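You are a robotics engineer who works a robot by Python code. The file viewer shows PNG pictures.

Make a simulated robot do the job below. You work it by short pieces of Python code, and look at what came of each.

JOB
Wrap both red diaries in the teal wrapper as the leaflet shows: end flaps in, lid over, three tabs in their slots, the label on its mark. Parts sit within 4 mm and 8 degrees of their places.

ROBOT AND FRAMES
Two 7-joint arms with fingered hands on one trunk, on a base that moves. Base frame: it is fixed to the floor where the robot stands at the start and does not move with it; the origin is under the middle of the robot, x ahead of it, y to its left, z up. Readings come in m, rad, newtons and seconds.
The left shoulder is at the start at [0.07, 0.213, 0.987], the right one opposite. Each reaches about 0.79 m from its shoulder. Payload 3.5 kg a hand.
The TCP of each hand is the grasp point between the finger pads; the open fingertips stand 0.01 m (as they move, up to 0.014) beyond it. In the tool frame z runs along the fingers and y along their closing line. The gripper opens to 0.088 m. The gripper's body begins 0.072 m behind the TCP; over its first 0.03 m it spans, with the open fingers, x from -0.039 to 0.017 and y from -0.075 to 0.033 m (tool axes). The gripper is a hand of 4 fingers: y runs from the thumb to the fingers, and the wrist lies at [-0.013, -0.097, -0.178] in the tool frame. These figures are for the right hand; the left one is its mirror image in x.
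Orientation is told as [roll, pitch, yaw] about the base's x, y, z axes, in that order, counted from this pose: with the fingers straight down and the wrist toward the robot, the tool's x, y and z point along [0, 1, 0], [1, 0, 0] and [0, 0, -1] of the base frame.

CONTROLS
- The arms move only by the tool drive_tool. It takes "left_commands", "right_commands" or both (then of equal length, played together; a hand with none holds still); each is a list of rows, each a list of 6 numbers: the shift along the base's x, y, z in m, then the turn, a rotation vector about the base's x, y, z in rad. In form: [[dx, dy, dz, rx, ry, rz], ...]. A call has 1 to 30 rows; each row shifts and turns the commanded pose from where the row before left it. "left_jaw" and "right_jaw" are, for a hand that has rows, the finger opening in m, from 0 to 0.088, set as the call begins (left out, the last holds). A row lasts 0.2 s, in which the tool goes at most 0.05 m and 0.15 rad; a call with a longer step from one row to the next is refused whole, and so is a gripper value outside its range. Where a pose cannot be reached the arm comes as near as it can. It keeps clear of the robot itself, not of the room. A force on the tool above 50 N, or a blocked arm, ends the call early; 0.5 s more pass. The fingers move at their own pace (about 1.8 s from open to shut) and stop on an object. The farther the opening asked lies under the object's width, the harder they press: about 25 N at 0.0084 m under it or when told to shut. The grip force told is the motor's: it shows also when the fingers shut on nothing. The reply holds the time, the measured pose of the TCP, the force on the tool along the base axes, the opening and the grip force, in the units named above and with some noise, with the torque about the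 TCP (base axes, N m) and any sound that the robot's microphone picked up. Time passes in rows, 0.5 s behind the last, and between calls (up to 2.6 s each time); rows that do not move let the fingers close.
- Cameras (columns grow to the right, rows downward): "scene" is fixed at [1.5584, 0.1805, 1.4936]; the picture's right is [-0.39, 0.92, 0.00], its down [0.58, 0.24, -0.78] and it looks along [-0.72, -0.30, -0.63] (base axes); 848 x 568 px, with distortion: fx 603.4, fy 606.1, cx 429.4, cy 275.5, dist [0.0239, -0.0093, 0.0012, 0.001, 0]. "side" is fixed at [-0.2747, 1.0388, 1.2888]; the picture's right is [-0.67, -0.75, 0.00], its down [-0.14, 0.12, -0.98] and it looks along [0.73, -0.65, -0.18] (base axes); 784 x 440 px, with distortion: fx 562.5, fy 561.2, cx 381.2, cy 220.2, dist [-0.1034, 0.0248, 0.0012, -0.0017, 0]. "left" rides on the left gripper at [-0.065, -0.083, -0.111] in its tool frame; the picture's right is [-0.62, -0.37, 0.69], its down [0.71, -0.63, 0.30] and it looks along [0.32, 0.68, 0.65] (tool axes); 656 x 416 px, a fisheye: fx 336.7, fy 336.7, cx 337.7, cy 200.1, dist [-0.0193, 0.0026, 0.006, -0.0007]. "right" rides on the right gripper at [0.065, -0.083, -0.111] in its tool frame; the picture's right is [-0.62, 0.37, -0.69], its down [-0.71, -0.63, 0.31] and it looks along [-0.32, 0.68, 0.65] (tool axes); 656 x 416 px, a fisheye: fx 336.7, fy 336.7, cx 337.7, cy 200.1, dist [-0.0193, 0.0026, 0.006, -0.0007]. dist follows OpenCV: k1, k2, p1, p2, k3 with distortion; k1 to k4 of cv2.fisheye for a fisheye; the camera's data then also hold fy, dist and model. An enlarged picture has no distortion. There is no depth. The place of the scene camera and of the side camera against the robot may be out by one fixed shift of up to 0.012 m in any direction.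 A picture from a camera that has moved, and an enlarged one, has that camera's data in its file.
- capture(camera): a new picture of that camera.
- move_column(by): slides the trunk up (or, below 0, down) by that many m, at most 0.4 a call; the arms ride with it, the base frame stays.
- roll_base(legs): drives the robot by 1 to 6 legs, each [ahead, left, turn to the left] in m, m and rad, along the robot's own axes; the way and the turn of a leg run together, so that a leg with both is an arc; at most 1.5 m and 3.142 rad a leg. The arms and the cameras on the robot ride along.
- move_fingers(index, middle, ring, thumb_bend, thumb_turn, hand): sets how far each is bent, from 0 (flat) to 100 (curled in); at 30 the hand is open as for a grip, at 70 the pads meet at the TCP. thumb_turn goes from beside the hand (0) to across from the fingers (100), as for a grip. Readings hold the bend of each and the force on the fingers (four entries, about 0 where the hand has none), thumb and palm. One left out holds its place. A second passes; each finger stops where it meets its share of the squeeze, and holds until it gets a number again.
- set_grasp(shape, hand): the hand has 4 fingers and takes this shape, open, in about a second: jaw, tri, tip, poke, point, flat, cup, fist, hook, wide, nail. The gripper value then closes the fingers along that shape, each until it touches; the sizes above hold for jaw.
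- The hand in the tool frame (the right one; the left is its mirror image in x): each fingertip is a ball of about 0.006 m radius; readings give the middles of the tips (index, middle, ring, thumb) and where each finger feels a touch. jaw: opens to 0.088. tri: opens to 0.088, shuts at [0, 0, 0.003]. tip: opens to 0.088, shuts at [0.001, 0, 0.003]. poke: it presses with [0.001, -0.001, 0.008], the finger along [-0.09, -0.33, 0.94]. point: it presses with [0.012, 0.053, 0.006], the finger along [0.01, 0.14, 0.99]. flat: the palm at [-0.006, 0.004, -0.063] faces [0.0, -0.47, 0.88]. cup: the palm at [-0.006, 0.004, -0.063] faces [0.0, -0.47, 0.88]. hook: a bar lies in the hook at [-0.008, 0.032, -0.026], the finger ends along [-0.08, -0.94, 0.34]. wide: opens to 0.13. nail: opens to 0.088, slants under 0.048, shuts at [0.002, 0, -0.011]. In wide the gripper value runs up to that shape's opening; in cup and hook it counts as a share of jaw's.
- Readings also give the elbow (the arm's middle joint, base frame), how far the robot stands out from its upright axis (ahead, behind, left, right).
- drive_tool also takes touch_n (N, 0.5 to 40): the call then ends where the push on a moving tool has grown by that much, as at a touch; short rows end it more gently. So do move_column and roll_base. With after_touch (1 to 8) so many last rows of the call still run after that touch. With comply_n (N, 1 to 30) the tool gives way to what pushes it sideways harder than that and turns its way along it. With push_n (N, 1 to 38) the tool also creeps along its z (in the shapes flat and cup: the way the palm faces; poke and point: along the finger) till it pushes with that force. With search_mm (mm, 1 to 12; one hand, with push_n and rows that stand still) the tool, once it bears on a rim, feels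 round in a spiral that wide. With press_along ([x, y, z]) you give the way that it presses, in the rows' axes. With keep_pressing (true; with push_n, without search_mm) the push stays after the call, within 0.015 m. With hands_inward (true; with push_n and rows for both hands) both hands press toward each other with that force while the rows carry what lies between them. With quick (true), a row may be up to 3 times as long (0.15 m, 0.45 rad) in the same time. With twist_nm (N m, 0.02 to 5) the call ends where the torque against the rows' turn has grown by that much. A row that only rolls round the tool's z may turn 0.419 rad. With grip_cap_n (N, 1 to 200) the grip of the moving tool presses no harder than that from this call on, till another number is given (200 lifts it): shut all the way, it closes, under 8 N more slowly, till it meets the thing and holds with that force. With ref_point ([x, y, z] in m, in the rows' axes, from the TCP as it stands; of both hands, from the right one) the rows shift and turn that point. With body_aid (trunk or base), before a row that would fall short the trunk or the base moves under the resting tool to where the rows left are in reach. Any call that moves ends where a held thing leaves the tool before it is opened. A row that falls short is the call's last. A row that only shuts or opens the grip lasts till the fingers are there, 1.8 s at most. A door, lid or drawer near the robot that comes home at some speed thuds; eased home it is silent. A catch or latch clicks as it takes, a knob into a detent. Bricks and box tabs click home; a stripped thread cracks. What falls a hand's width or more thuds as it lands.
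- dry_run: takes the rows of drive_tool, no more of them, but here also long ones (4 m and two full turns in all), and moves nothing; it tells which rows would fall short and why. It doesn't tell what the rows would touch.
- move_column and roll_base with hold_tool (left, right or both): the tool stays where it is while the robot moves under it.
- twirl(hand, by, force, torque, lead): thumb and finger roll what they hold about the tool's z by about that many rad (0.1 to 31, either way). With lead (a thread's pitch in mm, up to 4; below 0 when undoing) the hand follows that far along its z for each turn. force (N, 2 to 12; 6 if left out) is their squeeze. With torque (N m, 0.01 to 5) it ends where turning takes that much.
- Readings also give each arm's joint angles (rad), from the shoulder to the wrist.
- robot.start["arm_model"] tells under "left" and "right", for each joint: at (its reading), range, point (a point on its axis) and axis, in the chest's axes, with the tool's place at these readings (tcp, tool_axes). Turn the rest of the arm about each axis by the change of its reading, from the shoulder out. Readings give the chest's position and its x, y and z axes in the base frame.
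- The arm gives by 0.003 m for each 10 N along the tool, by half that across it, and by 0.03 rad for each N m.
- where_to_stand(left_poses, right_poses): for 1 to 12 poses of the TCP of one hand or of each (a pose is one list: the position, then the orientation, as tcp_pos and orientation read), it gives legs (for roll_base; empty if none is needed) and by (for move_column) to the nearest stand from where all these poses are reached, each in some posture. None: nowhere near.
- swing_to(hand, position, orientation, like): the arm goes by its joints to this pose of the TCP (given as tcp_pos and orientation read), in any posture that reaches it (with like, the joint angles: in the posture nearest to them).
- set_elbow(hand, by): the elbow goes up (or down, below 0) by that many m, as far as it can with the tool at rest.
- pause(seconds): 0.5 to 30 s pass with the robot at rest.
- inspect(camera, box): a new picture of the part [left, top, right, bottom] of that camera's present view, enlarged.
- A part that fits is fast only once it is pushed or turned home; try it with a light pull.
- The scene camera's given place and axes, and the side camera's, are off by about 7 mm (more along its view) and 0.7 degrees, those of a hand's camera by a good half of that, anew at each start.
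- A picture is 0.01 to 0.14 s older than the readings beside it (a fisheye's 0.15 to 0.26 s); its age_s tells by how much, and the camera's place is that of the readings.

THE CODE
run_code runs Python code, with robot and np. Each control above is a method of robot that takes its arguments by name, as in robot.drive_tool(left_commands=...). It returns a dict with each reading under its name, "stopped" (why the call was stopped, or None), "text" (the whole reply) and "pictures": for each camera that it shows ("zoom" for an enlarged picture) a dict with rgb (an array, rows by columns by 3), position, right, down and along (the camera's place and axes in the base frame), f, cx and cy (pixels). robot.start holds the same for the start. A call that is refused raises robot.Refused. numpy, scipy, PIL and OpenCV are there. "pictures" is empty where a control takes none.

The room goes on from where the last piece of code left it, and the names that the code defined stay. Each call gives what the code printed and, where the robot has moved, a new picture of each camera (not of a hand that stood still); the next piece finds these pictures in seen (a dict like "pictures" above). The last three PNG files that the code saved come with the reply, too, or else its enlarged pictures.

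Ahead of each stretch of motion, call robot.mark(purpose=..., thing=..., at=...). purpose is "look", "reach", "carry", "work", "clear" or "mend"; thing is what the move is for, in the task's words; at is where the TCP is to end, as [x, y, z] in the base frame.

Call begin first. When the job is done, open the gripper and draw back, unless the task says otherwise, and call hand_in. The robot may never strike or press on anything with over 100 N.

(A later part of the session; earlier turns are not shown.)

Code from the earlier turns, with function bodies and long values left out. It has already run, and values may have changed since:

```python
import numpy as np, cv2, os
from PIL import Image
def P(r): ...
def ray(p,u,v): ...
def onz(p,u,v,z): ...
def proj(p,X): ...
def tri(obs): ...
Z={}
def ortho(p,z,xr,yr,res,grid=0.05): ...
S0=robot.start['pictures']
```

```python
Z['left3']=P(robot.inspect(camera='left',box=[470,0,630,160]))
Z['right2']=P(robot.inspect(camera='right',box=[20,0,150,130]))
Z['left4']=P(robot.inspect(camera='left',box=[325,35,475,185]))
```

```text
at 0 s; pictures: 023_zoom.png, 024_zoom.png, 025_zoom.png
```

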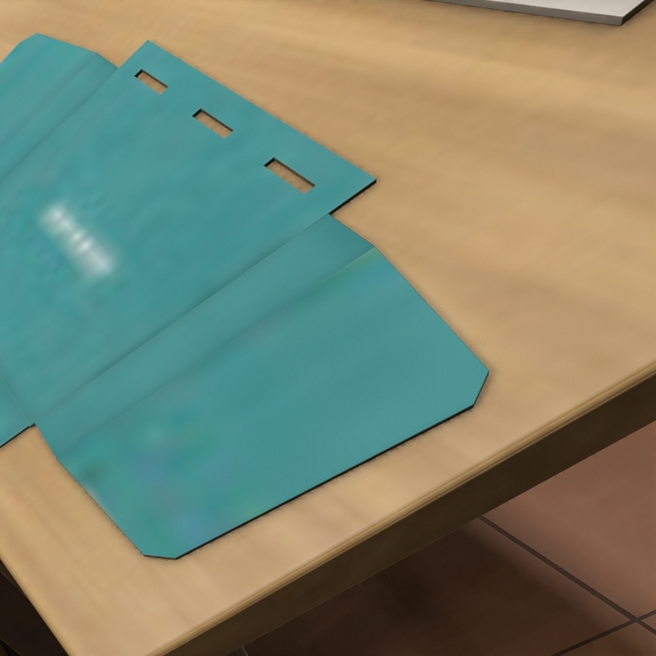

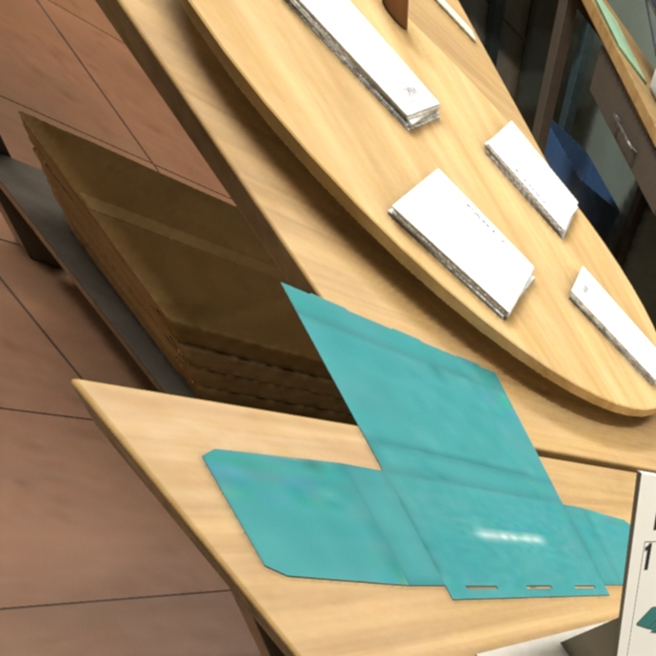

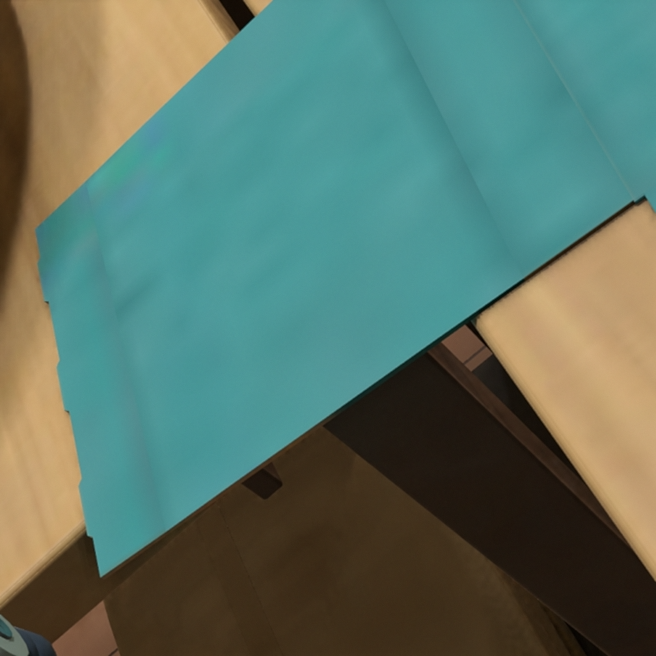

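```python
from scipy.spatial.transform import Rotation as Rot
from scipy.optimize import least_squares
def camof(k):
    return 'scene' if k.startswith('sc') else 'side' if k.startswith('side') else 'left' if k.startswith('left') else 'right'
obs={
'lipNear':{'sc1':(318.5,123.5),'side2':(708,240.5),'left3':(376,180),'right2':(453,599)},
'lipFar':{'sc3':(208.5,126.5),'side2':(556,156),'left3':(148,40),'right2':(609,595)},
'lidNear':{'sc4':(657,254.5),'side2':(135.5,312),'left4':(101,577),'right2':(282,282)},
'lidFar':{'side2':(35.5,213),'left4':(35.5,230),'right2':(496,374)},
'nf1':{'sc1':(433,81),'side2':(764,300),'left3':(488,372),'right2':(289,576)},
'nf2':{'sc1':(449,80),'side2':(759,305),'left3':(473,405),'right2':(265,566)},
'nf3':{'sc1':(564,126),'side2':(603,327),'left3':(176,557),'right2':(202,457)},
'nf4':{'sc1':(567,138),'side2':(583,324),'left3':(144,554),'right2':(214,449)},
'ff1':{'sc3':(45,305),'side2':(455,122),'left3':(38,33)},
'ff2':{'sc3':(45,333),'side2':(435,119)},
'ff3':{'sc3':(284,476),'side2':(306,133),'side3':(469,406)},
'ff4':{'sc3':(327,476),'side2':(300,138),'side3':(460,412)},
'backNear':{'sc1':(498,205),'side2':(480,270),'left3':(35,424),'right2':(382,469)},
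'backFar':{'sc3':(571,324),'side2':(346,179),'right2':(563,505)},
'standNear':{'sc1':(252,85),'side1':(510,250),'left1':(451,306),'right1':(443,606)},
'standFar':{'sc2':(597,94),'left1':(159,269)},
'd1a':{'sc2':(485,189),'side3':(452,246)},
'd1b':{'sc2':(725,317),'side3':(181,284)},
'd1c':{'sc2':(588,474),'side3':(87,243)},
'd1d':{'sc2':(338,321),'side3':(352,212)},
'd0b':{'sc2':(714,373),'side3':(143,298)},
'd0c':{'sc2':(564,531),'side3':(63,257)},
'labA':{'sc5':(551,221),'side3':(531,133)},
'labB':{'sc5':(317,373),'side3':(486,114)},
'labC':{'sc5':(318,63),'lf1':(537,560)},
'labD':{'sc5':(84,196),'lf1':(591,536)},
'p2a':{'sc1':(678,465),'right2':(437,169)},
}
obs['p2a']={'sc1':(678,465),'right2':(534,272)}
def corr(p,c):
    q=dict(p);R=Rot.from_rotvec(c[3:]).as_matrix()
    q['position']=np.array(p['position'])+c[:3]
    for a in('right','down','along'):q[a]=R@np.array(p[a])
    return q
names=list(obs);cams=['scene','side','left','right']
X0=np.array([tri([(Z[c],*uv) for c,uv in obs[n].items()])[0] for n in names])
flat=[n for n in names if n[:2] in('li','nf','ff','ba')]
def res(v,verbose=False):
    C={c:v[6*i:6*i+6] for i,c in enumerate(cams)};X=v[24:].reshape(-1,3);r=[]
    for n,x in zip(names,X):
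        for k,uv in obs[n].items():
            e=(proj(corr(Z[k],C[camof(k)]),x)[0]-uv);r+=list(e/1.2)
            if verbose and np.abs(e).max()>2.5:print('  big',n,k,e.round(1))
    for c in cams:
        s=1 if c in('scene','side') else 0.55
        r+=list(C[c][:3]/(0.006*s))+list(C[c][3:]/(0.008*s))
    zs=np.array([X[names.index(n),2] for n in flat]);r+=list((zs-zs.mean())/0.0007)
    return np.array(r)
s=least_squares(res,np.r_[np.zeros(24),X0.ravel()],loss='soft_l1',x_scale=0.001)
res(s.x,True)
CC={c:s.x[6*i:6*i+6] for i,c in enumerate(cams)}
for c in cams:print(c,CC[c].round(4))
PT={n:x for n,x in zip(names,s.x[24:].reshape(-1,3))}
for n in names:print(n,PT[n].round(4))
```

```text
big labA side3 [ 1.6 -3.3]
  big p2a right2 [ 1. 21.]
scene [ 0.0056  0.0041 -0.0051 -0.0043 -0.0016  0.0036]
side [-0.0012 -0.0037 -0.003   0.003   0.0018 -0.0068]
left [-0.0002 -0.0012  0.0018  0.0067 -0.0023 -0.0061]
right [-0.0007  0.0011  0.0005  0.0008  0.0007  0.0009]
lipNear [ 0.592  -0.0334  0.8632]
lipFar [ 0.7552 -0.0954  0.8633]
lidNear [0.702  0.2558 0.8633]
lidFar [0.8655 0.1938 0.8629]
nf1 [0.5129 0.0205 0.8627]
nf2 [0.5082 0.0307 0.8631]
nf3 [0.5376 0.1087 0.8634]
nf4 [0.5476 0.1133 0.8633]
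ff1 [ 0.8491 -0.1077  0.8632]
ff2 [ 0.8605 -0.103   0.8635]
ff3 [ 0.8899 -0.0246  0.8632]
ff4 [ 0.8852 -0.0146  0.8629]
backNear [0.6372 0.0887 0.8631]
backFar [0.8018 0.026  0.8631]
standNear [ 0.567  -0.085   0.8653]
standFar [ 0.9702 -0.1828  0.8633]
d1a [ 1.0878 -0.1914  0.8851]
d1b [ 1.1185 -0.0264  0.884 ]
d1c [ 1.231  -0.0473  0.8853]
d1d [ 1.1995 -0.2132  0.8839]
d0b [ 1.1454 -0.021   0.8725]
d0c [ 1.2555 -0.048   0.8731]
labA [ 1.1064 -0.2705  0.9386]
labB [ 1.1677 -0.2904  0.9371]
labC [ 1.0776 -0.3627  0.9356]
labD [ 1.14   -0.382   0.9358]
p2a [0.9205 0.214  0.9432]
at 0 s; pictures: none, as the robot has not moved
```

```python
obs.pop('p2a');obs['labA']={'sc5':(551,221)};obs.pop('labA')
names=list(obs)
X0=np.array([PT[n] for n in names])
s=least_squares(res,np.r_[np.zeros(24),X0.ravel()],loss='soft_l1',x_scale=0.001)
res(s.x,True)
CC={c:s.x[6*i:6*i+6] for i,c in enumerate(cams)}
for c in cams:print(c,CC[c].round(4))
PT={n:x for n,x in zip(names,s.x[24:].reshape(-1,3))}
def C(k): return corr(Z[k],CC[camof(k)])
zt=np.mean([PT[n][2] for n in flat]);print('top of board',zt)
U=(PT['lipFar']-PT['lipNear']+PT['lidFar']-PT['lidNear']);U[2]=0;U/=np.linalg.norm(U);V=np.array([-U[1],U[0],0])
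O=(PT['lipFar']+PT['lipNear'])/2
print('angle',np.degrees(np.arctan2(U[1],U[0])),O)
def uvw(X):return np.array([(X-O)@U,(X-O)@V,X[2]]).round(4)
for n in names:print(n,PT[n].round(4),uvw(PT[n]))
for n,k,uv in [('slot3a','sc3',(272,115)),('slot3b','sc3',(333,76)),('slot3c','sc3',(342,81)),('slot3d','sc3',(279,119)),('slot2a','sc3',(398,34)),('wallF0','sc3',(246,147)),('wallF1','sc3',(188,186)),('wallF2','sc3',(511,369)),('bw0','sc3',(581,326)),('bw1','sc3',(676,372)),
  ('wallN0','left3',(329,213)),('wallN1','left3',(374,246)),('wallN2','left3',(61,463)),('bwn0','left4',(634,200)),('bwn1','left4',(520,268)),('fl','left4',(165,535)),('fl2','left4',(88,181)),('tab1a','sc4',(628,283)),('tab1b','sc4',(630,291)),('tab1c','sc4',(593,330)),('tab1d','sc4',(581,331)),('tab2a','sc4',(524,388)),('tab2b','sc4',(525,396)),('tab2c','sc4',(484,437)),('tab2d','sc4',(473,437)),
  ('s1a','left3',(264,164)),('s1b','left3',(274,157)),('s1c','left3',(315,185)),('s1d','left3',(305,193))]:
    print(n,uvw(onz(C(k),*uv,zt)))
sc=corr(S0['scene'],CC['scene'])
for n,uv in [('tNL',(635,211)),('tFR',(122,361)),('tFL',(358,545)),('t2FR',(377,533)),('standFR',(278,264))]:
    print(n,onz(sc,*uv,zt-0.002).round(3))
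print('tNR',onz(C('side1'),755,253,zt-0.002).round(3),onz(corr(S0['right'],CC['right']),148,333,zt-0.002).round(3))
print('standtopNear',tri([(sc,494,56),(C('lf0'),167,0)]),tri([(sc,494,56),(C('right2'),641,471)]))
print('standtopFar',tri([(sc,324,147),(C('lf0'),606,48)]))
```

```text
scene [ 0.0075  0.0025 -0.0051 -0.0035 -0.0008  0.0022]
side [-0.0008 -0.0045 -0.0036  0.003   0.0016 -0.0066]
left [-0.0002 -0.0007  0.0017  0.0057 -0.0024 -0.0063]
right [-0.001   0.0011  0.0006 -0.0002 -0.0009  0.0024]
top of board 0.8630546463175163
angle -20.83492382365187 [ 0.67387348 -0.06445471  0.86314696]
lipNear [ 0.5921 -0.0333  0.8631] [-0.0875  0.      0.8631]
lipFar [ 0.7556 -0.0956  0.8632] [ 0.0875 -0.      0.8632]
lidNear [0.702  0.256  0.8631] [-0.0877  0.3095  0.8631]
lidFar [0.8653 0.1939 0.8629] [0.087  0.3096 0.8629]
nf1 [0.513  0.0206 0.8626] [-0.1806  0.0223  0.8626]
nf2 [0.5082 0.0308 0.863 ] [-0.1887  0.0301  0.863 ]
nf3 [0.5376 0.1089 0.8633] [-0.189   0.1135  0.8633]
nf4 [0.5476 0.1135 0.8632] [-0.1813  0.1214  0.8632]
ff1 [ 0.8496 -0.108   0.8631] [0.1797 0.0218 0.8631]
ff2 [ 0.861  -0.1033  0.8634] [0.1887 0.0302 0.8634]
ff3 [ 0.8904 -0.0249  0.863 ] [0.1883 0.114  0.863 ]
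ff4 [ 0.8857 -0.0149  0.8627] [0.1804 0.1216 0.8627]
backNear [0.6372 0.0888 0.863 ] [-0.0888  0.1302  0.863 ]
backFar [0.8022 0.0258 0.863 ] [0.0878 0.13   0.863 ]
standNear [ 0.5671 -0.085   0.8653] [-0.0925 -0.0572  0.8653]
standFar [ 0.9709 -0.1832  0.8633] [ 0.3199 -0.0053  0.8633]
d1a [ 1.0885 -0.192   0.8849] [0.4329 0.0283 0.8849]
d1b [ 1.1194 -0.027   0.8837] [0.4031 0.1935 0.8837]
d1c [ 1.2319 -0.048   0.885 ] [0.5157 0.2138 0.885 ]
d1d [ 1.2003 -0.2139  0.8837] [0.5452 0.0476 0.8837]
d0b [ 1.1463 -0.0216  0.8722] [0.4263 0.2081 0.8722]
d0c [ 1.2565 -0.0488  0.8728] [0.5389 0.2219 0.8728]
labB [ 1.1685 -0.2911  0.937 ] [ 0.5429 -0.0359  0.937 ]
labC [ 1.0792 -0.3622  0.9366] [ 0.4847 -0.1341  0.9366]
labD [ 1.1416 -0.3814  0.9369] [ 0.5499 -0.1299  0.9369]
slot3a [0.0705 0.0095 0.8631]
slot3b [0.0433 0.0099 0.8631]
slot3c [0.0434 0.0134 0.8631]
slot3d [0.0706 0.0122 0.8631]
slot2a [0.0133 0.0101 0.8631]
wallF0 [0.0875 0.0142 0.8631]
wallF1 [0.1128 0.0144 0.8631]
wallF2 [0.1142 0.1299 0.8631]
bw0 [0.0868 0.1326 0.8631]
bw1 [0.0851 0.1624 0.8631]
wallN0 [-0.0874  0.0139  0.8631]
wallN1 [-0.1134  0.0143  0.8631]
wallN2 [-0.1184  0.1292  0.8631]
bwn0 [-0.0877  0.1322  0.8631]
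bwn1 [-0.084   0.1611  0.8631]
fl [-0.0889  0.2825  0.8631]
fl2 [0.0859 0.2808 0.8631]
tab1a [-0.0712  0.3094  0.8631]
tab1b [-0.0684  0.3114  0.8631]
tab1c [-0.0468  0.3118  0.8631]
tab1d [-0.0443  0.3097  0.8631]
tab2a [-0.0132  0.3098  0.8631]
tab2b [-0.0105  0.3115  0.8631]
tab2c [0.0111 0.3115 0.8631]
tab2d [0.013  0.3095 0.8631]
s1a [-0.0428  0.0131  0.8631]
s1b [-0.0432  0.0097  0.8631]
s1c [-0.0707  0.0098  0.8631]
s1d [-0.071   0.0132  0.8631]
tNL [0.525 0.163 0.861]
tFR [ 1.194 -0.446  0.861]
tFL [ 1.3   -0.015  0.861]
t2FR [ 1.28  -0.002  0.861]
standFR [ 0.923 -0.37   0.861]
tNR [ 0.417 -0.258  0.861] [ 0.424 -0.259  0.861]
standtopNear (array([ 0.55292919, -0.12723461,  1.12251543]), [0.0017, 0.0017]) (array([ 0.5584353 , -0.12404398,  1.12474966]), [0.0002, 0.0002])
standtopFar (array([ 0.96380973, -0.22133729,  1.12564236]), [0.0, 0.0])
at 0 s; pictures: none, as the robot has not moved
```

```python
Z['left5']=P(robot.inspect(camera='left',box=[150,150,450,416]))
Z['left6']=P(robot.inspect(camera='left',box=[400,120,656,416]))
Z['side4']=P(robot.inspect(camera='side',box=[0,220,400,440]))
```

```text
at 0 s; pictures: 026_zoom.png, 027_zoom.png, 028_zoom.png
```

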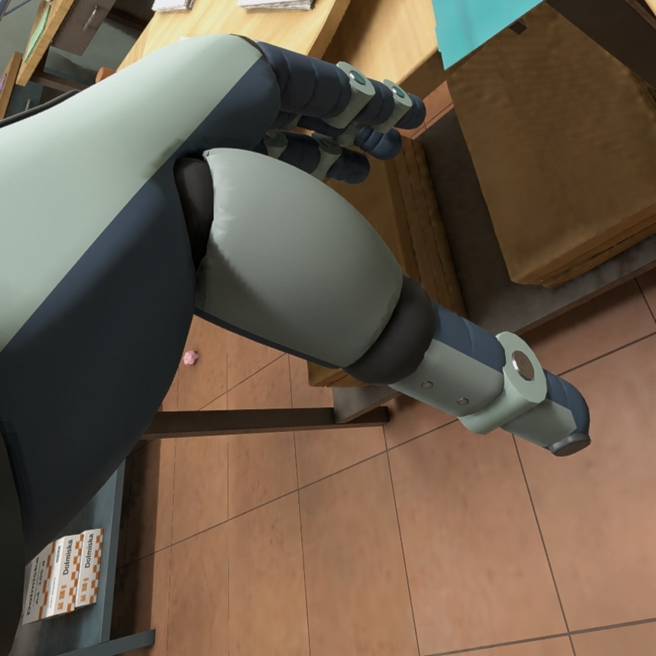

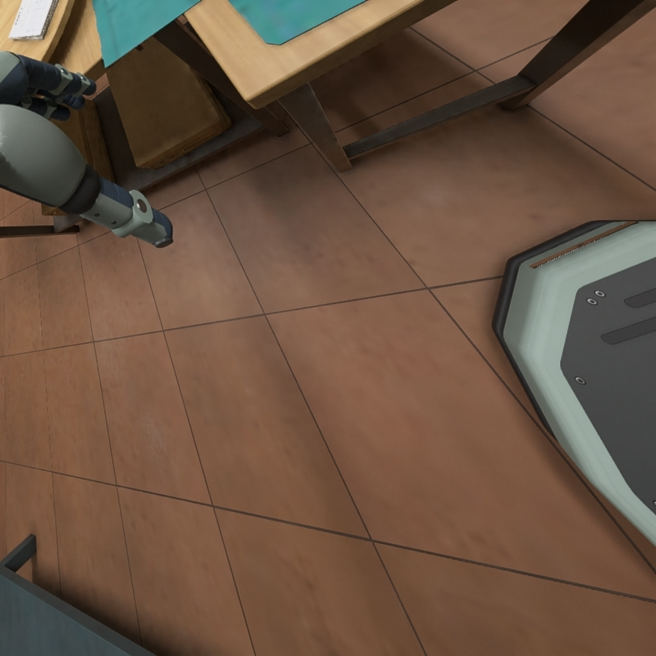

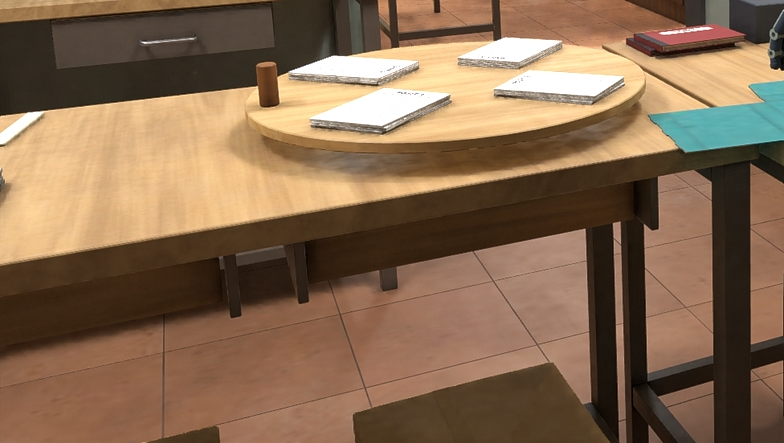

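```python
L0=corr(S0['left'],CC['left']);R0=corr(S0['right'],CC['right']);SD=corr(S0['side'],CC['side'])
Image.fromarray(ortho(L0,0.0,(-0.8,1.4),(-0.9,1.6),0.0025,0.25)).save('o1.png')
Image.fromarray(ortho(R0,0.0,(-0.8,2.0),(-1.9,0.9),0.003,0.25)).save('o2.png')
for z in(0.05,0.1,0.2,0.3):
    print(z,[onz(C('left6'),*uv,z).round(3)[:2].tolist() for uv in[(492,325),(507,260),(592,220),(560,440),(655,572)]])
print('leg NL',onz(C('left6'),343,170,0).round(3),'leg NR',onz(C('left6'),510,110,0).round(3),'leg2',onz(C('left6'),282,135,0).round(3))
print('t2 near edge',onz(C('side4'),0,265,0.861).round(3),onz(C('side4'),680,150,0.861).round(3))
# turntable rim
for z in (0.89,0.90,0.91):
    print(z,[onz(sc,*uv,z).round(3)[:2].tolist() for uv in[(533,440),(553,365),(610,322),(680,306),(760,318),(846,362)]],[onz(C('side4'),*uv,z).round(3)[:2].tolist() for uv in[(645,78),(600,120),(450,142),(300,135),(245,105)]])
```

```text
0.05 [[0.181, 0.182], [0.251, 0.065], [0.252, -0.083], [0.039, 0.254], [-0.084, 0.297]]
0.1 [[0.191, 0.182], [0.258, 0.069], [0.259, -0.071], [0.056, 0.25], [-0.061, 0.291]]
0.2 [[0.213, 0.18], [0.273, 0.079], [0.274, -0.047], [0.091, 0.242], [-0.014, 0.279]]
0.3 [[0.234, 0.179], [0.288, 0.089], [0.288, -0.024], [0.126, 0.234], [0.032, 0.267]]
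leg NL [0.537 0.127 0.   ] leg NR [ 0.451 -0.215  0.   ] leg2 [0.719 0.164 0.   ]
t2 near edge [0.886 0.94  0.861] [0.719 0.253 0.861]
0.89 [[1.121, 0.125], [0.996, 0.118], [0.883, 0.173], [0.809, 0.261], [0.791, 0.369], [0.84, 0.472]] [[0.948, 0.137], [0.815, 0.308], [0.861, 0.493], [1.011, 0.617], [1.197, 0.625]]
0.9 [[1.128, 0.126], [1.005, 0.119], [0.895, 0.173], [0.822, 0.26], [0.804, 0.366], [0.852, 0.467]] [[0.917, 0.16], [0.787, 0.326], [0.832, 0.506], [0.978, 0.627], [1.16, 0.635]]
0.91 [[1.136, 0.127], [1.015, 0.12], [0.906, 0.173], [0.834, 0.259], [0.817, 0.362], [0.864, 0.462]] [[0.886, 0.183], [0.759, 0.344], [0.803, 0.52], [0.946, 0.638], [1.122, 0.645]]
at 0 s; pictures: o1.png, o2.png
```

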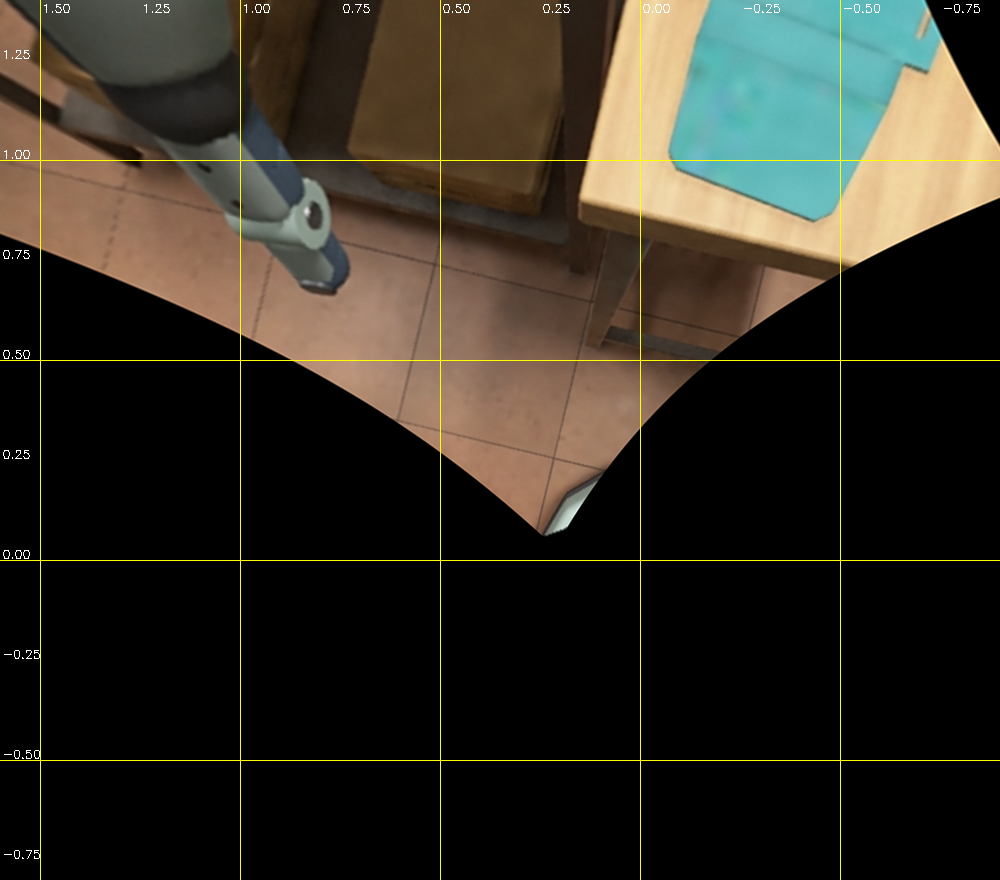

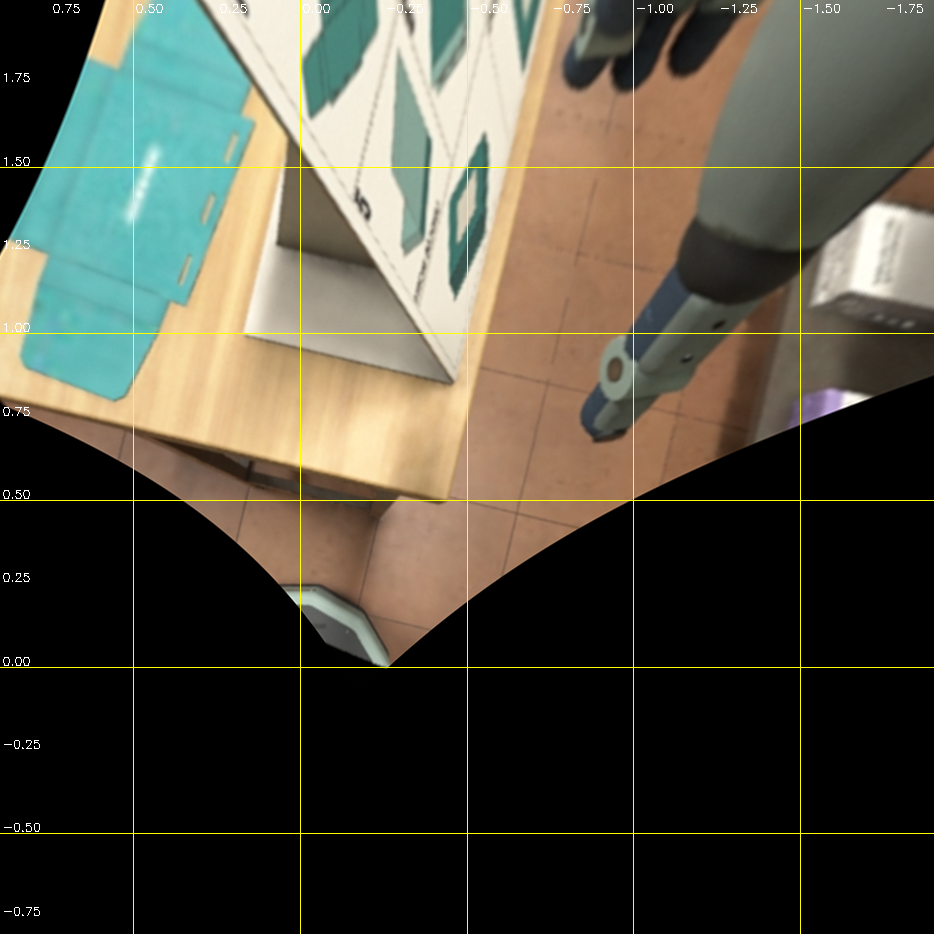

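```python
Z['lf7']=P(robot.inspect(camera='right',box=[322,42,366,86]))
Z['lf8']=P(robot.inspect(camera='right',box=[362,38,406,82]))
Z['lf9']=P(robot.inspect(camera='right',box=[362,15,402,55]))
```

```text
at 0 s; pictures: 029_zoom.png, 030_zoom.png, 031_zoom.png
```

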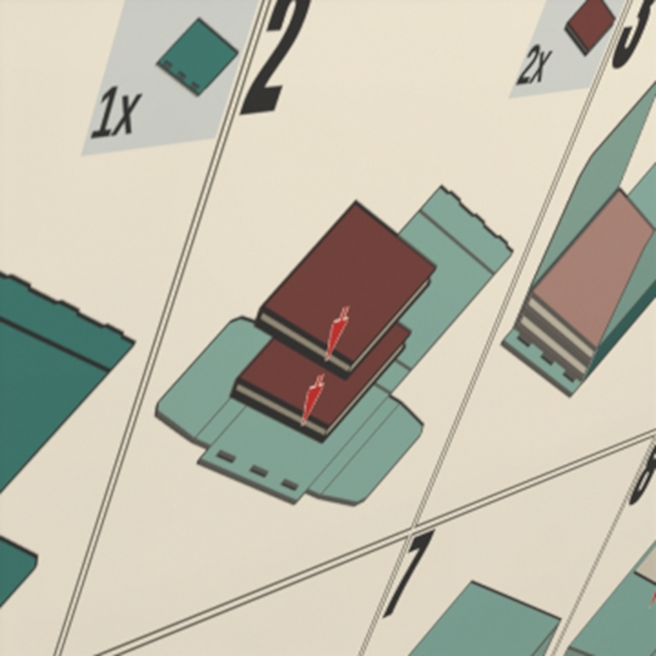

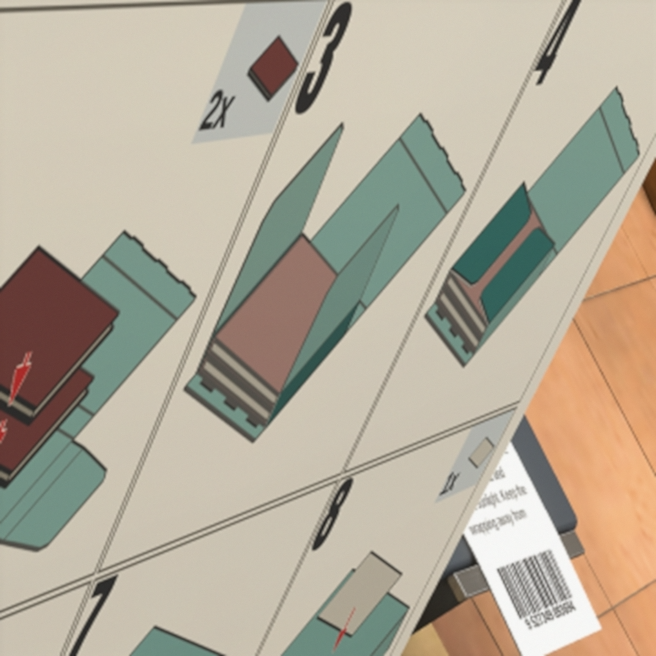

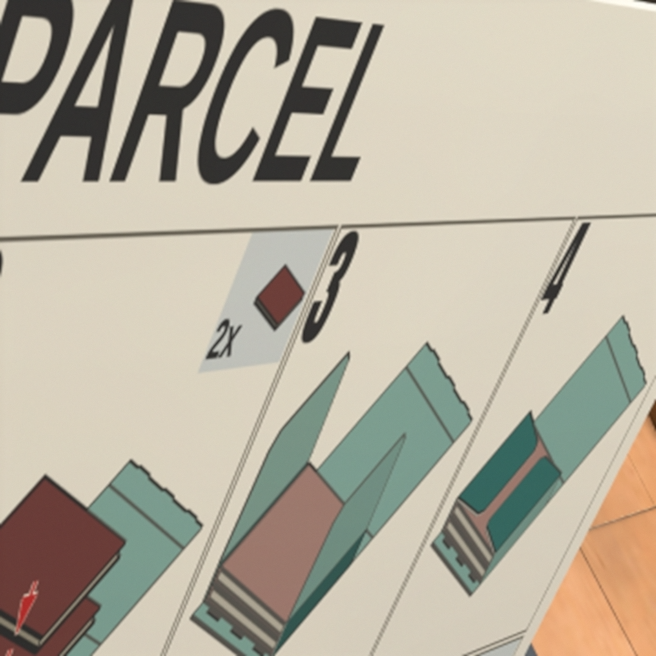

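```python
AM=robot.start['arm_model']
Rn=np.array([[0,1,0],[1,0,0],[0,0,-1.]]).T
def Rori(o): return Rot.from_euler('xyz',o).as_matrix()@Rn
def ori(R): return Rot.from_matrix(R@Rn.T).as_euler('xyz')
def Rz(a): return Rot.from_euler('z',a).as_matrix()
d2r=np.radians
def Rt(yaw,tilt=0,side=0):
    # yaw (deg) of tool y; tilt>0: fingers point forward (along yaw); side>0: fingers point to the left of yaw
    return Rz(d2r(yaw))@Rot.from_euler('y',-d2r(tilt)).as_matrix()@Rot.from_euler('x',d2r(side)).as_matrix()@Rn
def rod(a,t):
    K=np.array([[0,-a[2],a[1]],[a[2],0,-a[0]],[-a[1],a[0],0]]);return np.eye(3)+np.sin(t)*K+(1-np.cos(t))*K@K
def fk(h,q):
    m=AM[h];R=np.eye(3);t=np.zeros(3);pts=[];axs=[]
    for i in range(7):
        a=np.array(m['axis'][i]);a=a/np.linalg.norm(a);p=np.array(m['point'][i])
        pts.append(R@p+t);axs.append(R@a)
        Ri=rod(a,q[i]-m['at'][i]);t=R@(p-Ri@p)+t;R=R@Ri
    return R@np.array(m['tcp'])+t,R@np.array(m['tool_axes']).T,np.array(pts),np.array(axs)
def ik(h,p,R,q0,it=120):
    lo,hi=np.array(AM[h]['range']).T;q=np.clip(np.array(q0,float),lo,hi)
    for _ in range(it):
        x,Rx,pts,axs=fk(h,q)
        e=np.r_[p-x,0.25*Rot.from_matrix(R@Rx.T).as_rotvec()]
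        if np.linalg.norm(e)<2e-4:break
        J=np.vstack([np.cross(axs,x-pts).T,0.25*axs.T])
        w=np.ones(7)
        for _2 in range(3):
            Jw=J*w;dq=w*(Jw.T@np.linalg.solve(Jw@Jw.T+2e-4*np.eye(6),e))
            bad=((q>=hi-1e-6)&(dq>0))|((q<=lo+1e-6)&(dq<0))
            if not bad.any():break
            w[bad]=0
        q=np.clip(q+dq*min(1,0.25/max(1e-9,np.abs(dq).max())),lo,hi)
    return q,np.linalg.norm(e)
def tochest(st,p,R):
    Rb=Rz(d2r(st[2]));return Rb.T@(np.array(p)-np.array([st[0],st[1],st[3]])),Rb.T@R
rng=np.random.default_rng(0)
def sols(h,st,p,R,n=14):
    pc,Rc=tochest(st,p,R);lo,hi=np.array(AM[h]['range']).T;out=[]
    for i in range(n):
        q,e=ik(h,pc,Rc,AM[h]['at'] if i==0 else rng.uniform(lo,hi),60)
        if e<1e-3:
            el=fk(h,q)[2][3];out.append((round(float(np.min(np.minimum(q-lo,hi-q))),2),q.round(2).tolist(),(Rz(d2r(st[2]))@el+[st[0],st[1],st[3]]).round(2).tolist()))
    return sorted(out,reverse=True)
print(fk('left',AM['left']['at'])[0])
d1=(PT['d1a']+PT['d1b']+PT['d1c']+PT['d1d'])/4;print('d1',d1)
for st in[(0.46,0.42,-100,1.08),(0.46,0.42,-100,1.2)]:
    print(st)
    for nm,p,R in[('pick1',[1.16,-0.12,0.875],Rt(-11)),('pick0',[1.185,-0.11,0.865],Rt(-13)),('pick0 t15',[1.185,-0.11,0.865],Rt(-13,15)),('place',[0.67,0.03,0.865],Rt(69)),('placeflip',[0.67,0.03,0.865],Rt(-111))]:
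        s_=sols('left',st,p,R);print(nm,len(s_))
        for x in s_[:3]:print('    ',x)
```

```text
[0.4894 0.235  0.0189]
d1 [ 1.16003169 -0.12023944  0.88433894]
(0.46, 0.42, -100, 1.08)
pick1 5
     (0.62, [1.93, 0.8, -0.71, 0.65, -0.03, -0.68, 0.74], [0.85, 0.09, 1.13])
     (0.61, [1.91, 0.78, -0.79, 0.65, -0.14, -0.67, 0.86], [0.85, 0.09, 1.13])
     (0.6, [1.95, 0.83, -0.52, 0.63, 0.22, -0.67, 0.5], [0.85, 0.1, 1.13])
pick0 10
     (0.42, [1.81, 0.91, -0.61, 0.46, -0.06, -0.73, 0.7], [0.87, 0.11, 1.1])
     (0.4, [1.81, 0.93, -0.42, 0.44, 0.17, -0.73, 0.46], [0.87, 0.11, 1.09])
     (0.31, [1.74, 0.93, -0.78, 0.35, -0.33, -0.74, 0.99], [0.88, 0.12, 1.09])
pick0 t15 10
     (0.89, [1.93, 0.71, -0.75, 0.92, 0.12, -0.26, 0.74], [0.83, 0.08, 1.14])
     (0.86, [2.0, 0.79, -0.53, 0.9, 0.34, -0.22, 0.49], [0.84, 0.09, 1.14])
     (0.82, [1.6, 0.58, -1.37, 0.85, -0.51, -0.16, 1.49], [0.8, 0.06, 1.08])
place 8
     (0.49, [2.39, 0.22, 0.24, 1.93, 0.78, -1.05, 2.51], [0.68, 0.09, 1.27])
     (0.47, [2.4, 0.2, 0.21, 1.93, 0.72, -1.06, 2.53], [0.67, 0.09, 1.28])
     (0.38, [2.43, 0.1, 0.09, 1.95, 0.5, -1.09, 2.62], [0.65, 0.1, 1.28])
placeflip 0
(0.46, 0.42, -100, 1.2)
pick1 0
pick0 0
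pick0 t15 9
     (0.55, [1.43, 0.79, -0.45, 0.58, 0.16, -0.27, 0.87], [0.84, 0.09, 1.15])
     (0.55, [1.43, 0.79, -0.45, 0.58, 0.16, -0.27, 0.86], [0.84, 0.09, 1.15])
     (0.54, [1.43, 0.8, -0.42, 0.58, 0.18, -0.27, 0.83], [0.84, 0.09, 1.15])
place 7
     (0.4, [2.04, 0.22, 0.23, 1.8, 0.64, -0.83, 2.6], [0.67, 0.04, 1.31])
     (0.3, [2.07, 0.12, 0.1, 1.81, 0.42, -0.86, 2.7], [0.64, 0.04, 1.32])
     (0.06, [1.77, 0.56, 0.85, 1.68, 1.41, -0.59, 2.3], [0.75, 0.04, 1.23])
placeflip 8
     (0.1, [2.09, 0.4, -0.45, 2.42, -0.85, 0.71, -1.16], [0.74, 0.05, 1.31])
     (0.1, [1.93, 0.13, -0.64, 2.41, -1.21, 0.74, -1.12], [0.67, 0.03, 1.28])
     (0.09, [2.36, 1.2, -0.03, 2.42, 0.09, 0.69, -1.29], [0.91, 0.18, 1.25])
at 0 s; pictures: none, as the robot has not moved
```

```python
from scipy.spatial.transform import Slerp
from scipy.interpolate import PchipInterpolator
ST=dict(robot.start);LOG=[]
def upd(r):
    for k,v in r.items():
        if k!='pictures':ST[k]=v
    LOG.append(r);return r
def pose(h):return np.array(ST[h+'_tcp_pos'],float),Rori(ST[h+'_orientation'])
def show(r,hs=('left','right'),more=False):
    print('t',r.get('t'),'stopped:',r.get('stopped'))
    for h in hs:
        print(h,'p',ST[h+'_tcp_pos'],'o',np.degrees(ST[h+'_orientation']).round(1).tolist(),'F',ST[h+'_contact_force'],'w',ST[h+'_width'],'g',ST[h+'_gripper_force'],'ff',ST[h+'_finger forces'])
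        if more:print('   q',ST[h+'_joint angles'],'el',ST[h+'_elbow'],'\n   tips',ST[h+'_fingertips'],ST[h+'_bend'])
    known=set(robot.start)
    for l in r['text'].split('\n'):
        if l.split(':')[0] not in known and l.strip():print('  >>',l)
    if more:print('base',ST['robot x, y, heading'],'chest',ST['chest position'],ST['stands out'])
def spline(wps,n=None,v=0.035,w=0.11,ease=0.5):
    # wps: [(p,R)...] first = start. Returns n+1 poses on a smooth path
    ps=np.array([a for a,b in wps],float);Rs=Rot.from_matrix([b for a,b in wps])
    d=np.maximum(np.linalg.norm(np.diff(ps,axis=0),axis=1)/v,(Rs[1:]*Rs[:-1].inv()).magnitude()/w)+1e-4
    s=np.r_[0,np.cumsum(d)]
    if n is None:n=max(1,int(np.ceil(s[-1]*(1+0.15*(ease>0))))+(1 if ease>0 else 0))
    t=np.linspace(0,1,n+1);t=(1-ease)*t+ease*(3*t*t-2*t**3);ss=np.clip(t*s[-1],0,s[-1])
    return list(zip(PchipInterpolator(s,ps)(ss),Slerp(s,Rs)(ss).as_matrix()))
def rows(ps):
    return [np.r_[b[0]-a[0],Rot.from_matrix(b[1]@a[1].T).as_rotvec()].tolist() for a,b in zip(ps[:-1],ps[1:])]
def plan(h,wps,**k):return rows(spline([pose(h)]+[(np.array(p,float),R) for p,R in wps],**k))
def drive(L=None,Rr=None,**k):
    a={}
    n=max(len(L or[]),len(Rr or[]))
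    if L:a['left_commands']=L+[[0]*6]*(n-len(L))
    if Rr:a['right_commands']=Rr+[[0]*6]*(n-len(Rr))
    return upd(robot.drive_tool(**a,**k))
def go(h,wps,n=None,v=0.035,w=0.11,ease=0.5,**k):
    rw=plan(h,wps,n=n,v=v,w=w,ease=ease)
    return drive(L=rw,**k) if h=='left' else drive(Rr=rw,**k)
def dry(h,wps,**k):
    r=robot.dry_run(**{h+'_commands':plan(h,wps,**k)});print(r['text'] if isinstance(r,dict) else r);return r
def W(u,v,z,fr=None):
    o,a=fr or WF;return np.array([o[0]+u*np.cos(a)-v*np.sin(a),o[1]+u*np.sin(a)+v*np.cos(a),z])
def Winv(X,fr=None):
    o,a=fr or WF;d=np.array(X)[:2]-o[:2];return np.array([d[0]*np.cos(a)+d[1]*np.sin(a),-d[0]*np.sin(a)+d[1]*np.cos(a),X[2]]).round(4)
WF=(O[:2].copy(),np.arctan2(U[1],U[0]))
TF=(np.array([0.525,0.163]),d2r(-13.2))
c1=W(0.155,-0.088,0,TF);a1=d2r(-13.2)
WF1=(c1[:2]-0.072*np.array([-np.sin(a1),np.cos(a1)]),a1)
pA=W(-0.02,0.085,0.89);pB=W(-0.02,0.085,0.89,WF1);print(pA,pB)
# trunk will be 0.06 higher: emulate by lower targets
dry('left',[(pA+[-0.03,0.03,0.04],Rt(-15,1)),(pA-[0,0,0.02],Rt(-20.8,1)),(pB-[0,0,0.02],Rt(-13.2,1))])
r=robot.where_to_stand(left_poses=[[1.181,-0.117,0.862,0,0,d2r(-14)],[0.66,0.04,0.862,0,0,d2r(77)]]);print(r)
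```

```text
[0.68541382 0.0221006  0.89      ] [0.63930684 0.05915421 0.89      ]
every row is in reach
left fingertips at the last pose, as now bent (base frame): [[0.683, 0.044, 0.869], [0.688, 0.058, 0.868], [0.691, 0.071, 0.871], [0.588, 0.072, 0.868]]
{'stopped': None, 'text': 'legs: [[0.675, -0.525, 0.0]]\nby: 0.0', 'legs': [[0.675, -0.525, 0.0]], 'by': 0.0, 'pictures': {}}
at 0 s; pictures: scene, side
```

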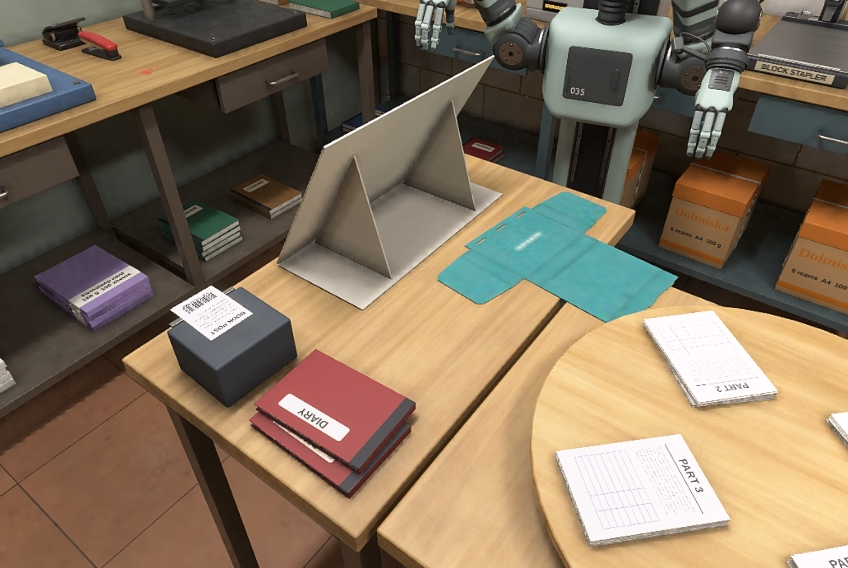

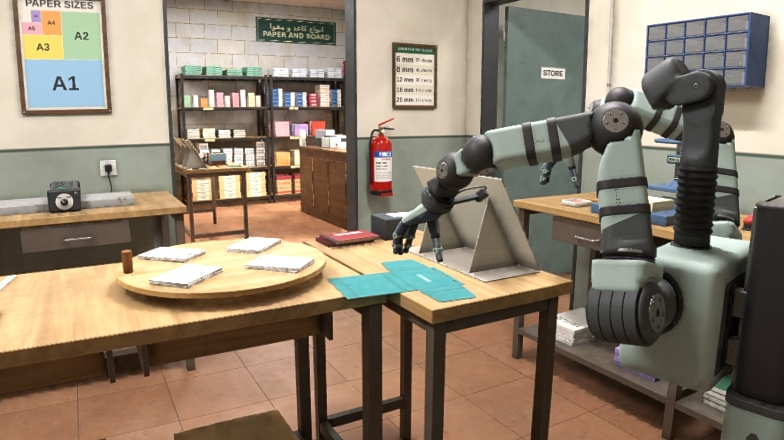

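```python
robot.mark(purpose='reach',thing='teal wrapper',at=[0.685,0.022,0.872])
r=upd(robot.move_column(by=0.07));show(r,more=True)
r=go('left',[(pA+[-0.03,0.035,0.045],Rt(-17,1)),(pA,Rt(-20.8,1))]);show(r,('left',),True)
```

```text
t 1.4 stopped: None
left p [0.4942, 0.2319, 1.0731] o [0.1, 0.2, -0.1] F [-0.4, 0.5, 0.4] w 0.0876 g 0.0 ff [0.1, 0.0, 0.0, 0.0, 0.1, 0.0]
   q [2.965, -0.309, -0.503, 1.916, -0.63, -0.44, 0.143] el [0.1463, 0.1366, 1.3348] 
   tips [[-0.0046, 0.0494, 0.0023], [0.0088, 0.0496, 0.0031], [0.0225, 0.0495, -0.0003], [-0.0009, -0.0507, 0.0006]] [30.0, 30.0, 30.0, 30.0, 97.0]
right p [0.4737, -0.2566, 1.1807] o [0.1, 0.1, 0.0] F [-0.4, 0.4, -0.8] w 0.0877 g 0.0 ff [0.0, 0.0, 0.0, 0.0, 0.0, 0.1]
   q [2.965, 0.562, 0.764, 1.557, 1.23, -0.618, -0.724] el [0.1355, -0.3555, 1.3068] 
   tips [[0.0048, 0.0487, 0.0024], [-0.0091, 0.0501, 0.0032], [-0.0221, 0.0499, 0.0001], [-0.0003, -0.05, 0.0014]] [30.0, 30.0, 30.0, 30.0, 97.0]
base [0.0021, -0.0001, -0.003] chest [0.0024, -0.0001, 1.0564] [0.558, 0.265, 0.296, 0.433]
t 5.4 stopped: None
left p [0.685, 0.0253, 0.8902] o [0.0, -1.2, -20.6] F [-0.1, -0.1, 0.7] w 0.0876 g 0.0 ff [0.0, 0.0, 0.1, 0.0, 0.0, 0.0]
   q [2.128, -0.272, -0.002, 1.03, -0.208, -0.394, 0.07] el [0.3266, 0.1327, 1.1855] 
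   tips [[-0.0046, 0.0494, 0.0023], [0.0088, 0.0496, 0.0031], [0.0225, 0.0495, -0.0003], [-0.0009, -0.0507, 0.0006]] [30.0, 30.0, 30.0, 30.0, 97.0]
  >> left joints allow a turn about the tool's z of: [0.698, -0.175]
base [0.0021, -0.0001, -0.003] chest [0.003, -0.0012, 1.0561] [0.75, 0.265, 0.277, 0.433]
at 5 s; pictures: scene, right, left, side
```

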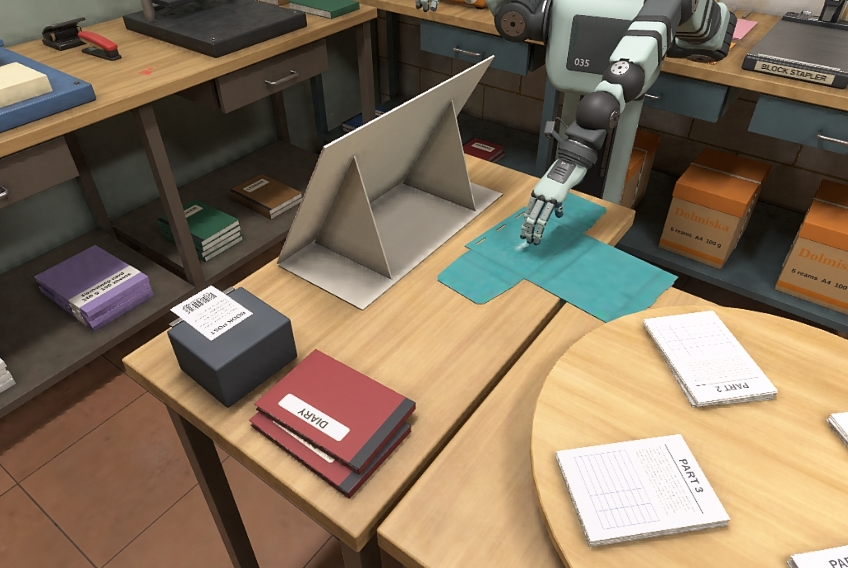

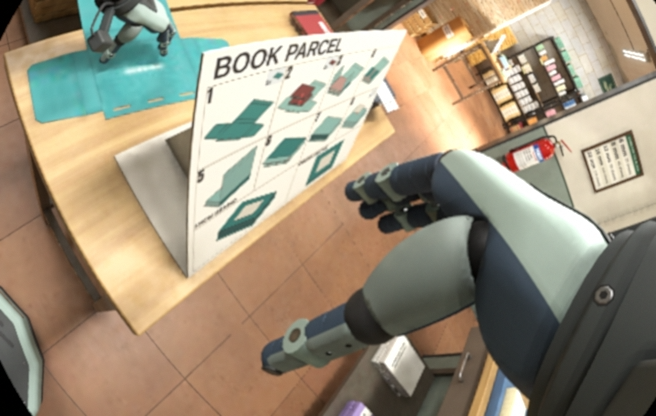

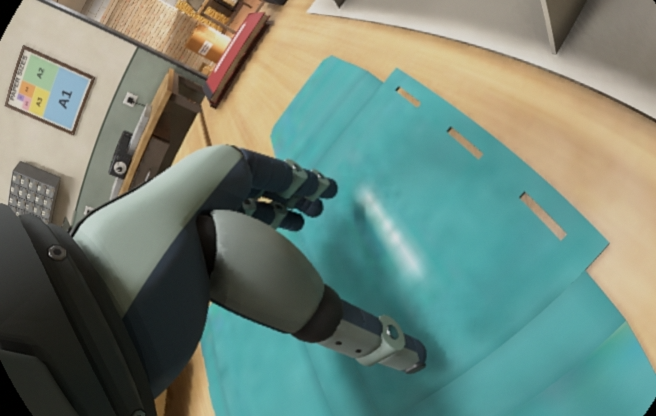

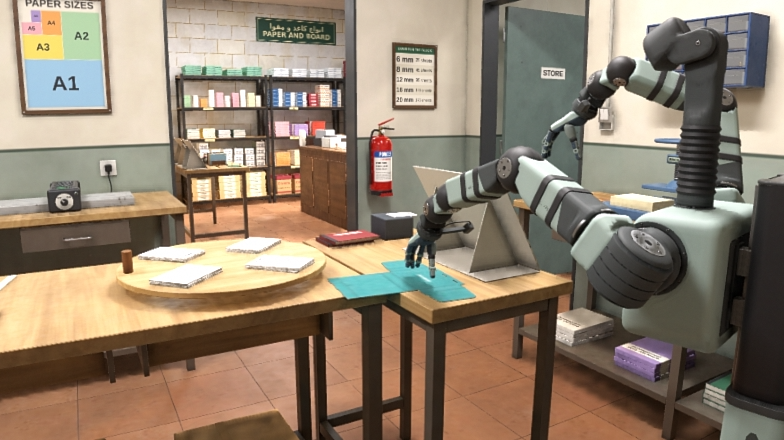

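```python
Z['left7']=P(robot.inspect(camera='left',box=[440,100,650,330]))
Z['left8']=P(robot.inspect(camera='left',box=[250,30,480,240]))
Z['sc6']=P(robot.inspect(camera='scene',box=[480,170,620,264]))
rd=[robot.capture(camera='side') for i in range(5)]
print(rd[0].keys())
POSE7=pose('left')
```

```text
dict_keys(['stopped', 'text', 'taken', 'pictures'])
at 5 s; pictures: 038_zoom.png, 039_zoom.png, 040_zoom.png
```

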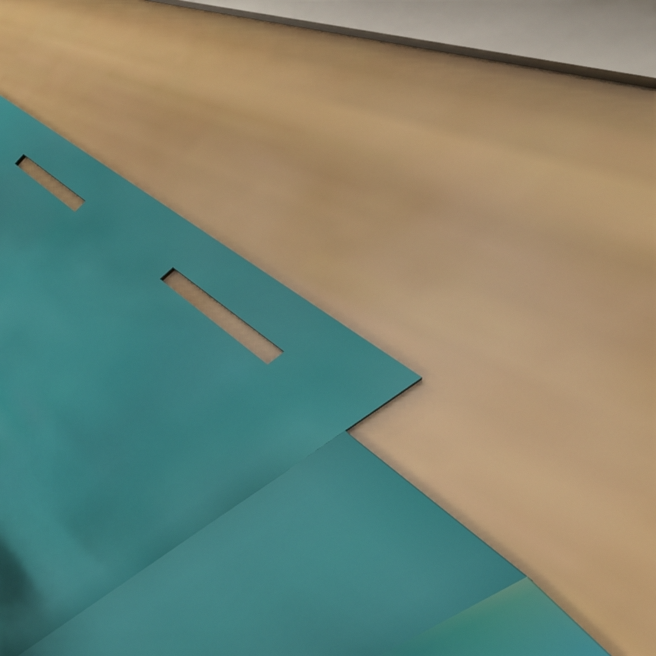

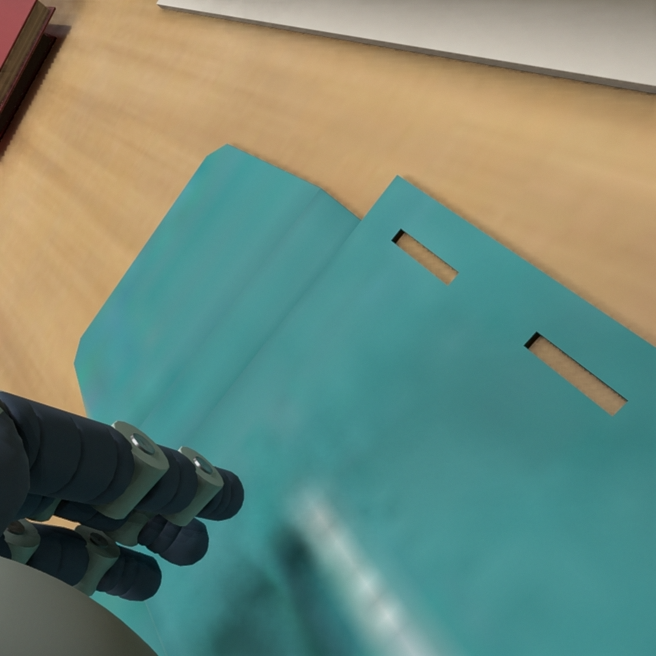

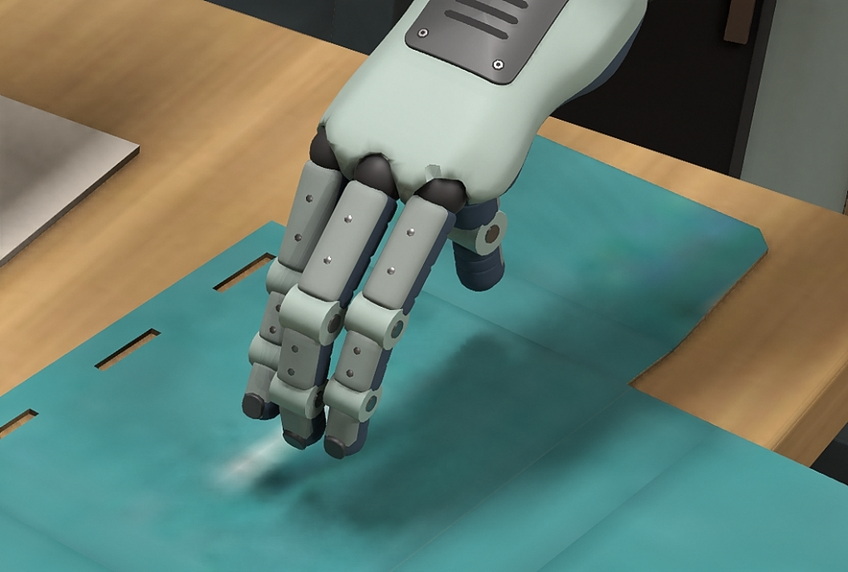

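```python
def camR(p):return np.array([p['right'],p['down'],p['along']]).T
for nm,r_,pic in[('start',robot.start,S0['left']),('now',ST,Z['left7']),('now2',ST,LOG[-1]['pictures']['left'])]:
    p=np.array(r_['left_tcp_pos']);R=Rori(r_['left_orientation'])
    print(nm,pic['position'],(R.T@(pic['position']-p)).round(4),(R.T@camR(pic)).round(4).tolist())
for nm,r_,pic in[('start',robot.start,S0['right']),('now',ST,LOG[-1]['pictures']['right'])]:
    p=np.array(r_['right_tcp_pos']);R=Rori(r_['right_orientation'])
    print(nm,pic['position'],(R.T@(pic['position']-p)).round(4),(R.T@camR(pic)).round(4).tolist())
def fkw(h,r_=None):
    r_=r_ or ST;x,R,pts,_=fk(h,r_[h+'_joint angles']);A=np.array(r_['chest axes']).T;c=np.array(r_['chest position'])
    return c+A@x,A@R,c+pts@A.T
for r_ in[robot.start]+LOG:
    print(fkw('left',r_)[0].round(4),r_['left_tcp_pos'],fkw('right',r_)[0].round(4),r_['right_tcp_pos'])
p,R=POSE7
tips=p+np.array(ST['left_fingertips'])@R.T
print(proj(C('sc6'),tips).round(0),proj(Z['left8'],tips).round(0))
```

```text
Traceback (most recent call last):
  File "code19", line 3, in <module>
    for nm,r_,pic in[('start',robot.start,S0['left']),('now',ST,Z['left7']),('now2',ST,LOG[-1]['pictures']['left'])]:
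                                                                                       ~~~~~~~~~~~~~~~~~~~^^^^^^^^
KeyError: 'left'
at 5 s; pictures: none, as the robot has not moved
```

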